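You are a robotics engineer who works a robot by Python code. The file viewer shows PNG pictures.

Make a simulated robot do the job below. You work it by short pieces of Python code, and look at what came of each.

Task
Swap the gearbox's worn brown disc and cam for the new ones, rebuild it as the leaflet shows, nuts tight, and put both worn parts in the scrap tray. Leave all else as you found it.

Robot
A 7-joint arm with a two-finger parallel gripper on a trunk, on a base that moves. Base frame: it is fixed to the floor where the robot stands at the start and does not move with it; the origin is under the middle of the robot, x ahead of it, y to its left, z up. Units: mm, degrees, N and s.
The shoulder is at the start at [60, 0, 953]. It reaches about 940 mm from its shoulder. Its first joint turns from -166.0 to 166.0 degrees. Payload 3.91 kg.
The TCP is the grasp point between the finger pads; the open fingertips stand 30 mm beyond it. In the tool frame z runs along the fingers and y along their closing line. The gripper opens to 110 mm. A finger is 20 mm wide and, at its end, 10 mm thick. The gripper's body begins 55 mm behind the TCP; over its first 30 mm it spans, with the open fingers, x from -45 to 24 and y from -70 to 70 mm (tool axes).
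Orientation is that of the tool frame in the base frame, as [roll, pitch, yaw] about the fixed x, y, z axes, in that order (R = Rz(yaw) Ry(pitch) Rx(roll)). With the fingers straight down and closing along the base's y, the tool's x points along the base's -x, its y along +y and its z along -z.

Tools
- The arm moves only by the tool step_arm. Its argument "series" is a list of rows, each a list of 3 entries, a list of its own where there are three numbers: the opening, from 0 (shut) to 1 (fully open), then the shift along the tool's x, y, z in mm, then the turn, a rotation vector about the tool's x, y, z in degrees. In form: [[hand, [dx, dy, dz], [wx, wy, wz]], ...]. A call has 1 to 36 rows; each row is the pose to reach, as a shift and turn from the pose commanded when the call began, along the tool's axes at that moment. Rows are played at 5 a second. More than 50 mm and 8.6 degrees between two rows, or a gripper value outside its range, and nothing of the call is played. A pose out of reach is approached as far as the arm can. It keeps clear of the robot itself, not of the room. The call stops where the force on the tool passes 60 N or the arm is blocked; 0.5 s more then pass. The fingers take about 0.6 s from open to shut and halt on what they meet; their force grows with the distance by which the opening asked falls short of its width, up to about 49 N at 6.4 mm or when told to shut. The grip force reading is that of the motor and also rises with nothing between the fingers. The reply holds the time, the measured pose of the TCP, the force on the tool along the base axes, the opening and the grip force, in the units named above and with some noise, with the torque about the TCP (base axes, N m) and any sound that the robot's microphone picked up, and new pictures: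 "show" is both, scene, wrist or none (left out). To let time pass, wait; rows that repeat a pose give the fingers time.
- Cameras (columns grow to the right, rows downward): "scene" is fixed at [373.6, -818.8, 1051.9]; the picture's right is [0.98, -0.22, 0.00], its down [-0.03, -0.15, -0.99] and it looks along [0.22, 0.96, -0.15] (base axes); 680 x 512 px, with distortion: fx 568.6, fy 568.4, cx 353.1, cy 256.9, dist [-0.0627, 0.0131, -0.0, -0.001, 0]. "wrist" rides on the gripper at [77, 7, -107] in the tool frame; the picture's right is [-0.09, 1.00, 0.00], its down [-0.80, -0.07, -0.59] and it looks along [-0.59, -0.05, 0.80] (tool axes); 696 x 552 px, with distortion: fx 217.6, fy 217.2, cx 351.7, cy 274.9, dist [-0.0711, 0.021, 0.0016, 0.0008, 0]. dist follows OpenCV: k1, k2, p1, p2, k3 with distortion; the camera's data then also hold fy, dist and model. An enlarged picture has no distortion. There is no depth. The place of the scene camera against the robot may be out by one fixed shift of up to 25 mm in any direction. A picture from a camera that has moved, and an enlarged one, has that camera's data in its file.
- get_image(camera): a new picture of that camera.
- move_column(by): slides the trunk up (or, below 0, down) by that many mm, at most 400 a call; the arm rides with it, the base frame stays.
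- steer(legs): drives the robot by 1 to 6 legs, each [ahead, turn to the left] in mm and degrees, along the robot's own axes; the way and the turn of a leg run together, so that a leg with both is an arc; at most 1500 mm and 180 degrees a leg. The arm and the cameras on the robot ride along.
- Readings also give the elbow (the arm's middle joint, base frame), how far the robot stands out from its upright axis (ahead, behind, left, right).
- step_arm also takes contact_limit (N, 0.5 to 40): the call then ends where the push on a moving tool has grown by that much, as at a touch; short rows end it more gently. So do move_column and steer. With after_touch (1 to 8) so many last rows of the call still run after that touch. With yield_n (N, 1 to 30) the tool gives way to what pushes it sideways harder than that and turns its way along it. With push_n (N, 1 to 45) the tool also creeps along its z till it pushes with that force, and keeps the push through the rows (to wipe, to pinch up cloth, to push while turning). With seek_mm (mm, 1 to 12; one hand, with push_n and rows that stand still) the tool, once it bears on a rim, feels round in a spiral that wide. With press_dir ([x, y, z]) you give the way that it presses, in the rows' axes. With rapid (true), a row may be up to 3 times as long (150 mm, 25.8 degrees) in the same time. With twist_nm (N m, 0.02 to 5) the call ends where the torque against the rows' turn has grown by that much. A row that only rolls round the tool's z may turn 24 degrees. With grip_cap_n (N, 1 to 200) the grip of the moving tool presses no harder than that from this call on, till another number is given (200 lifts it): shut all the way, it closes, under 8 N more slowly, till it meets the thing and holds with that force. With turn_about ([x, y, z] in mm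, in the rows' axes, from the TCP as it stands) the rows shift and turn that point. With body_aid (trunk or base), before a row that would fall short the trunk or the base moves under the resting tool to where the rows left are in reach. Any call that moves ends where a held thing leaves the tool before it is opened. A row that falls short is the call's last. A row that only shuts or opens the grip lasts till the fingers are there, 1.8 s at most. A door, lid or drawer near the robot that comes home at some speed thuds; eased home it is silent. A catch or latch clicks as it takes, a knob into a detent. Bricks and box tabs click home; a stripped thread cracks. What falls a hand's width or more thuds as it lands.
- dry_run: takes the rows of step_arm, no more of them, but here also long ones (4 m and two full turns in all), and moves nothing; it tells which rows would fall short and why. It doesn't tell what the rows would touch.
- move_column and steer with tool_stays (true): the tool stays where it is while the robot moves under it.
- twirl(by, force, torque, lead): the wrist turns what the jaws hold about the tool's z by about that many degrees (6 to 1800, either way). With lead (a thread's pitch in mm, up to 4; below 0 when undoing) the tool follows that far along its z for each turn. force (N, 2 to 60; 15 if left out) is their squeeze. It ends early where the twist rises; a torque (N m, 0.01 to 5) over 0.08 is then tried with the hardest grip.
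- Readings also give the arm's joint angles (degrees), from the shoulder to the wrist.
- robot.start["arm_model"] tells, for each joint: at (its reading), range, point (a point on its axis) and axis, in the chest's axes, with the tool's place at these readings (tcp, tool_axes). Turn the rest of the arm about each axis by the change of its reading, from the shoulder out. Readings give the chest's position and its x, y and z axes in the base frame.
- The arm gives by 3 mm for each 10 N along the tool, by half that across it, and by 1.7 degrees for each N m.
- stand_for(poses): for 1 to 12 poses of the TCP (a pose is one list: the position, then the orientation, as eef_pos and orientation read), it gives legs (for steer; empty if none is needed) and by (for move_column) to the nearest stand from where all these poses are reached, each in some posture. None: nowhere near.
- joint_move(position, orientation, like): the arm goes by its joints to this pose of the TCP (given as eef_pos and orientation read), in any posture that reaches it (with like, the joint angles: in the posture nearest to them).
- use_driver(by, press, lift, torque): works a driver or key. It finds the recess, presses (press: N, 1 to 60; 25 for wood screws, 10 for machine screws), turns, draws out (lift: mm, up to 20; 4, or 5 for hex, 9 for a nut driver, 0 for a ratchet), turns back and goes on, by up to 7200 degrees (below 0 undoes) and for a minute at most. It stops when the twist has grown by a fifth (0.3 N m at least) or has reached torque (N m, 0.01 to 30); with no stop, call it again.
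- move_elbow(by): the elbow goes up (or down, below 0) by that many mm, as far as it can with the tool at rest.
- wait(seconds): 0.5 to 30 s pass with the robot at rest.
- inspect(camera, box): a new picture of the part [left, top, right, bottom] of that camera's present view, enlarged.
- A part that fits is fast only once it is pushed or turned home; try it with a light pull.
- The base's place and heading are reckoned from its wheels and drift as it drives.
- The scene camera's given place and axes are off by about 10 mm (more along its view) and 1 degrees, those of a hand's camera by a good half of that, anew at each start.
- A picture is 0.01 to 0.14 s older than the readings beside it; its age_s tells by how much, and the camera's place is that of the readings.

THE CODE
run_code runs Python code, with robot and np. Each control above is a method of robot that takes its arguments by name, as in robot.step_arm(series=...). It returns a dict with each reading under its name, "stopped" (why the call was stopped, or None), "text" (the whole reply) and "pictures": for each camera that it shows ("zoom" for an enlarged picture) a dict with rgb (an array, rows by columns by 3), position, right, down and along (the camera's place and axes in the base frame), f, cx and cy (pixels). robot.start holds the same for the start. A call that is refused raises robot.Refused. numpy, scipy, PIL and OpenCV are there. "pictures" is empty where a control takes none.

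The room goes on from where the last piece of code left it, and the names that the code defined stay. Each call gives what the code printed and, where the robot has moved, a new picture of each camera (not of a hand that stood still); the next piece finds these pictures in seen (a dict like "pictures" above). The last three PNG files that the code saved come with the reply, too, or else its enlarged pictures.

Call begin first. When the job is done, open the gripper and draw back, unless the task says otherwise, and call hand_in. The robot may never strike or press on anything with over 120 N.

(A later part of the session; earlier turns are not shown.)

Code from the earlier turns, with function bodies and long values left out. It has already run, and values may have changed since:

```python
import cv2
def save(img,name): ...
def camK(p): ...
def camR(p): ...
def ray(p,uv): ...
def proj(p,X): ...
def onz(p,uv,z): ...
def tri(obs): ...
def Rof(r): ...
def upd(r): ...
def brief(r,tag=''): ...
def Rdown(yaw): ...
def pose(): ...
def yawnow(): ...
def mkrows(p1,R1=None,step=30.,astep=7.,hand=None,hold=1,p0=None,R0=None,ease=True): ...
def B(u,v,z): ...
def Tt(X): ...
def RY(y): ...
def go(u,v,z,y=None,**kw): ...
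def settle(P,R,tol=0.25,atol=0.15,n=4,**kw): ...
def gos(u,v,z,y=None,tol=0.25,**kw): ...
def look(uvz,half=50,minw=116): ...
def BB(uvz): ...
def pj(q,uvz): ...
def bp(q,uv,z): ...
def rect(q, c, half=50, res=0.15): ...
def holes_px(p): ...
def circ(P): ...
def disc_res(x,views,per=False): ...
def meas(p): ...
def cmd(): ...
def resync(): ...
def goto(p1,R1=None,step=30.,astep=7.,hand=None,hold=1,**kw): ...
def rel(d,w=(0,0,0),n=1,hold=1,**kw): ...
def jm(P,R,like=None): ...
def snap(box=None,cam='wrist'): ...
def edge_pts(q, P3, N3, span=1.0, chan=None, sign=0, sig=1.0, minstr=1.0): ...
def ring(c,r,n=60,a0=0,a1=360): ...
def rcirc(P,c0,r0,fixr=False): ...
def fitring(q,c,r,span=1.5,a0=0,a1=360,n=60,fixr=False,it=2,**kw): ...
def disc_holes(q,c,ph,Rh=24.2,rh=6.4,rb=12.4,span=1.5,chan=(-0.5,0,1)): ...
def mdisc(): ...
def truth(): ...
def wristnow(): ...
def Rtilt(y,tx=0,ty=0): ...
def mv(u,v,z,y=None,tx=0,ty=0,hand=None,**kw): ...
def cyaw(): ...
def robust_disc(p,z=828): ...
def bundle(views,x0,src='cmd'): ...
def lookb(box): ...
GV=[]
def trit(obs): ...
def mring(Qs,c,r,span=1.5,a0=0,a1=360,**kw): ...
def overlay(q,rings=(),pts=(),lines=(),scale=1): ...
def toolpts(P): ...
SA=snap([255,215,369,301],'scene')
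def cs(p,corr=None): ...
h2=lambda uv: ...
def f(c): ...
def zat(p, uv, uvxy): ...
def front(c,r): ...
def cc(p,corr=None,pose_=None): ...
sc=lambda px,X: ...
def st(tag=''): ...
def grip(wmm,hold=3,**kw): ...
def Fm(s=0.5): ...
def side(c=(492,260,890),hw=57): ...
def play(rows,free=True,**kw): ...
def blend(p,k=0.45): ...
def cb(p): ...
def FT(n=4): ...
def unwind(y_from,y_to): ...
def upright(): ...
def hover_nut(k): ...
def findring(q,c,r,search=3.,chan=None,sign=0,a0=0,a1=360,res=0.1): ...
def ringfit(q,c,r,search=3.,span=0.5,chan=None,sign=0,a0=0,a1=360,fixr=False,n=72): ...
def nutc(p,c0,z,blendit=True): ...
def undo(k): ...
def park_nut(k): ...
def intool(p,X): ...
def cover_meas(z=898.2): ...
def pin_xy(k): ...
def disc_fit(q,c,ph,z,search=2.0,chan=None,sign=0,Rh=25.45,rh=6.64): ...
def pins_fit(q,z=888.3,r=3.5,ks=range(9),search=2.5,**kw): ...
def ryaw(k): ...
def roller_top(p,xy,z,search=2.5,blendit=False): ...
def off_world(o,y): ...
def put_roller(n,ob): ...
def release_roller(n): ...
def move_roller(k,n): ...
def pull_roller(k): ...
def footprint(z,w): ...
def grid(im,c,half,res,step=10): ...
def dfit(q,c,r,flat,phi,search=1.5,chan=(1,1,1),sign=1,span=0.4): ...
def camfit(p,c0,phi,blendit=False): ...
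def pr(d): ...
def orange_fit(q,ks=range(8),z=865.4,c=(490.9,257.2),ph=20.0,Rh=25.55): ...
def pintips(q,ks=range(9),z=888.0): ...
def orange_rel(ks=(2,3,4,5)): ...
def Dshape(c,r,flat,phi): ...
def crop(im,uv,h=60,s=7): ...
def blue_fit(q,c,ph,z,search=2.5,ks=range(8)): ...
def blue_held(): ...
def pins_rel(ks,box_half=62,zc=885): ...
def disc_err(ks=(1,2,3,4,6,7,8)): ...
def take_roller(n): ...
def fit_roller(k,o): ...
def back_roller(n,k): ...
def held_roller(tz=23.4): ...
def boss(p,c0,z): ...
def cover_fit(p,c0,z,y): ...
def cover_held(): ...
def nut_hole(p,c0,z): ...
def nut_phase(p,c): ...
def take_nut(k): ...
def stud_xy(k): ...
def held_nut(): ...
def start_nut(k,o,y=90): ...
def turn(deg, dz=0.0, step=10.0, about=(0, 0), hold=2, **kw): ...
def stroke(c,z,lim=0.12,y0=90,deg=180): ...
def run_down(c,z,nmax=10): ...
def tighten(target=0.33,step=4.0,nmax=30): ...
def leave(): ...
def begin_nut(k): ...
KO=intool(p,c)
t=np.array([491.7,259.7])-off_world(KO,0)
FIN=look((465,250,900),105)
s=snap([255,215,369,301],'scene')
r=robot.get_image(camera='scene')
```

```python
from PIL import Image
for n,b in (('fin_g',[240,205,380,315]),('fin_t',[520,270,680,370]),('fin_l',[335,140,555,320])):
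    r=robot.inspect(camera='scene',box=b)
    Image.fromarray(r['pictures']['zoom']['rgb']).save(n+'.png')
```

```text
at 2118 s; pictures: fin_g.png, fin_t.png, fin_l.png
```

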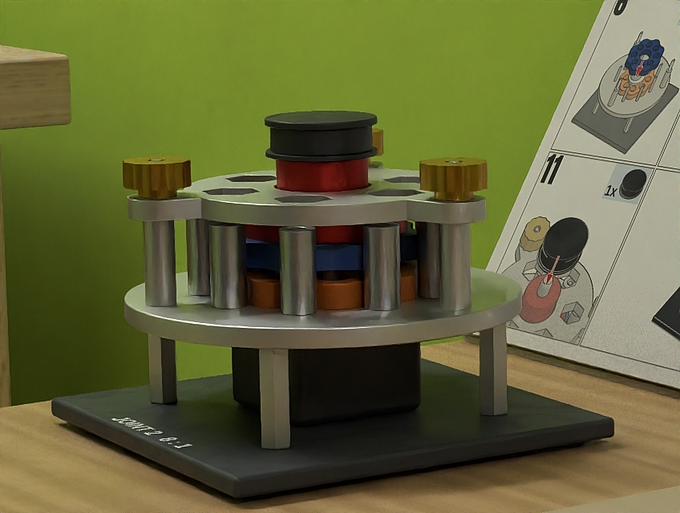

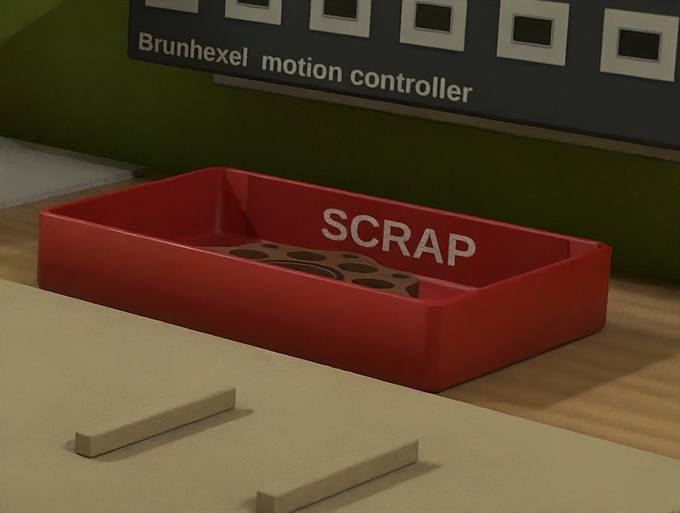

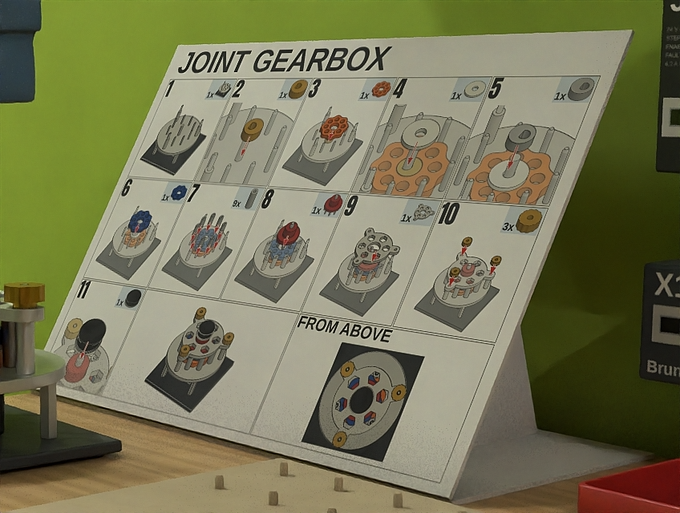

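Request:
hand_in()

```text
Handed in.
```

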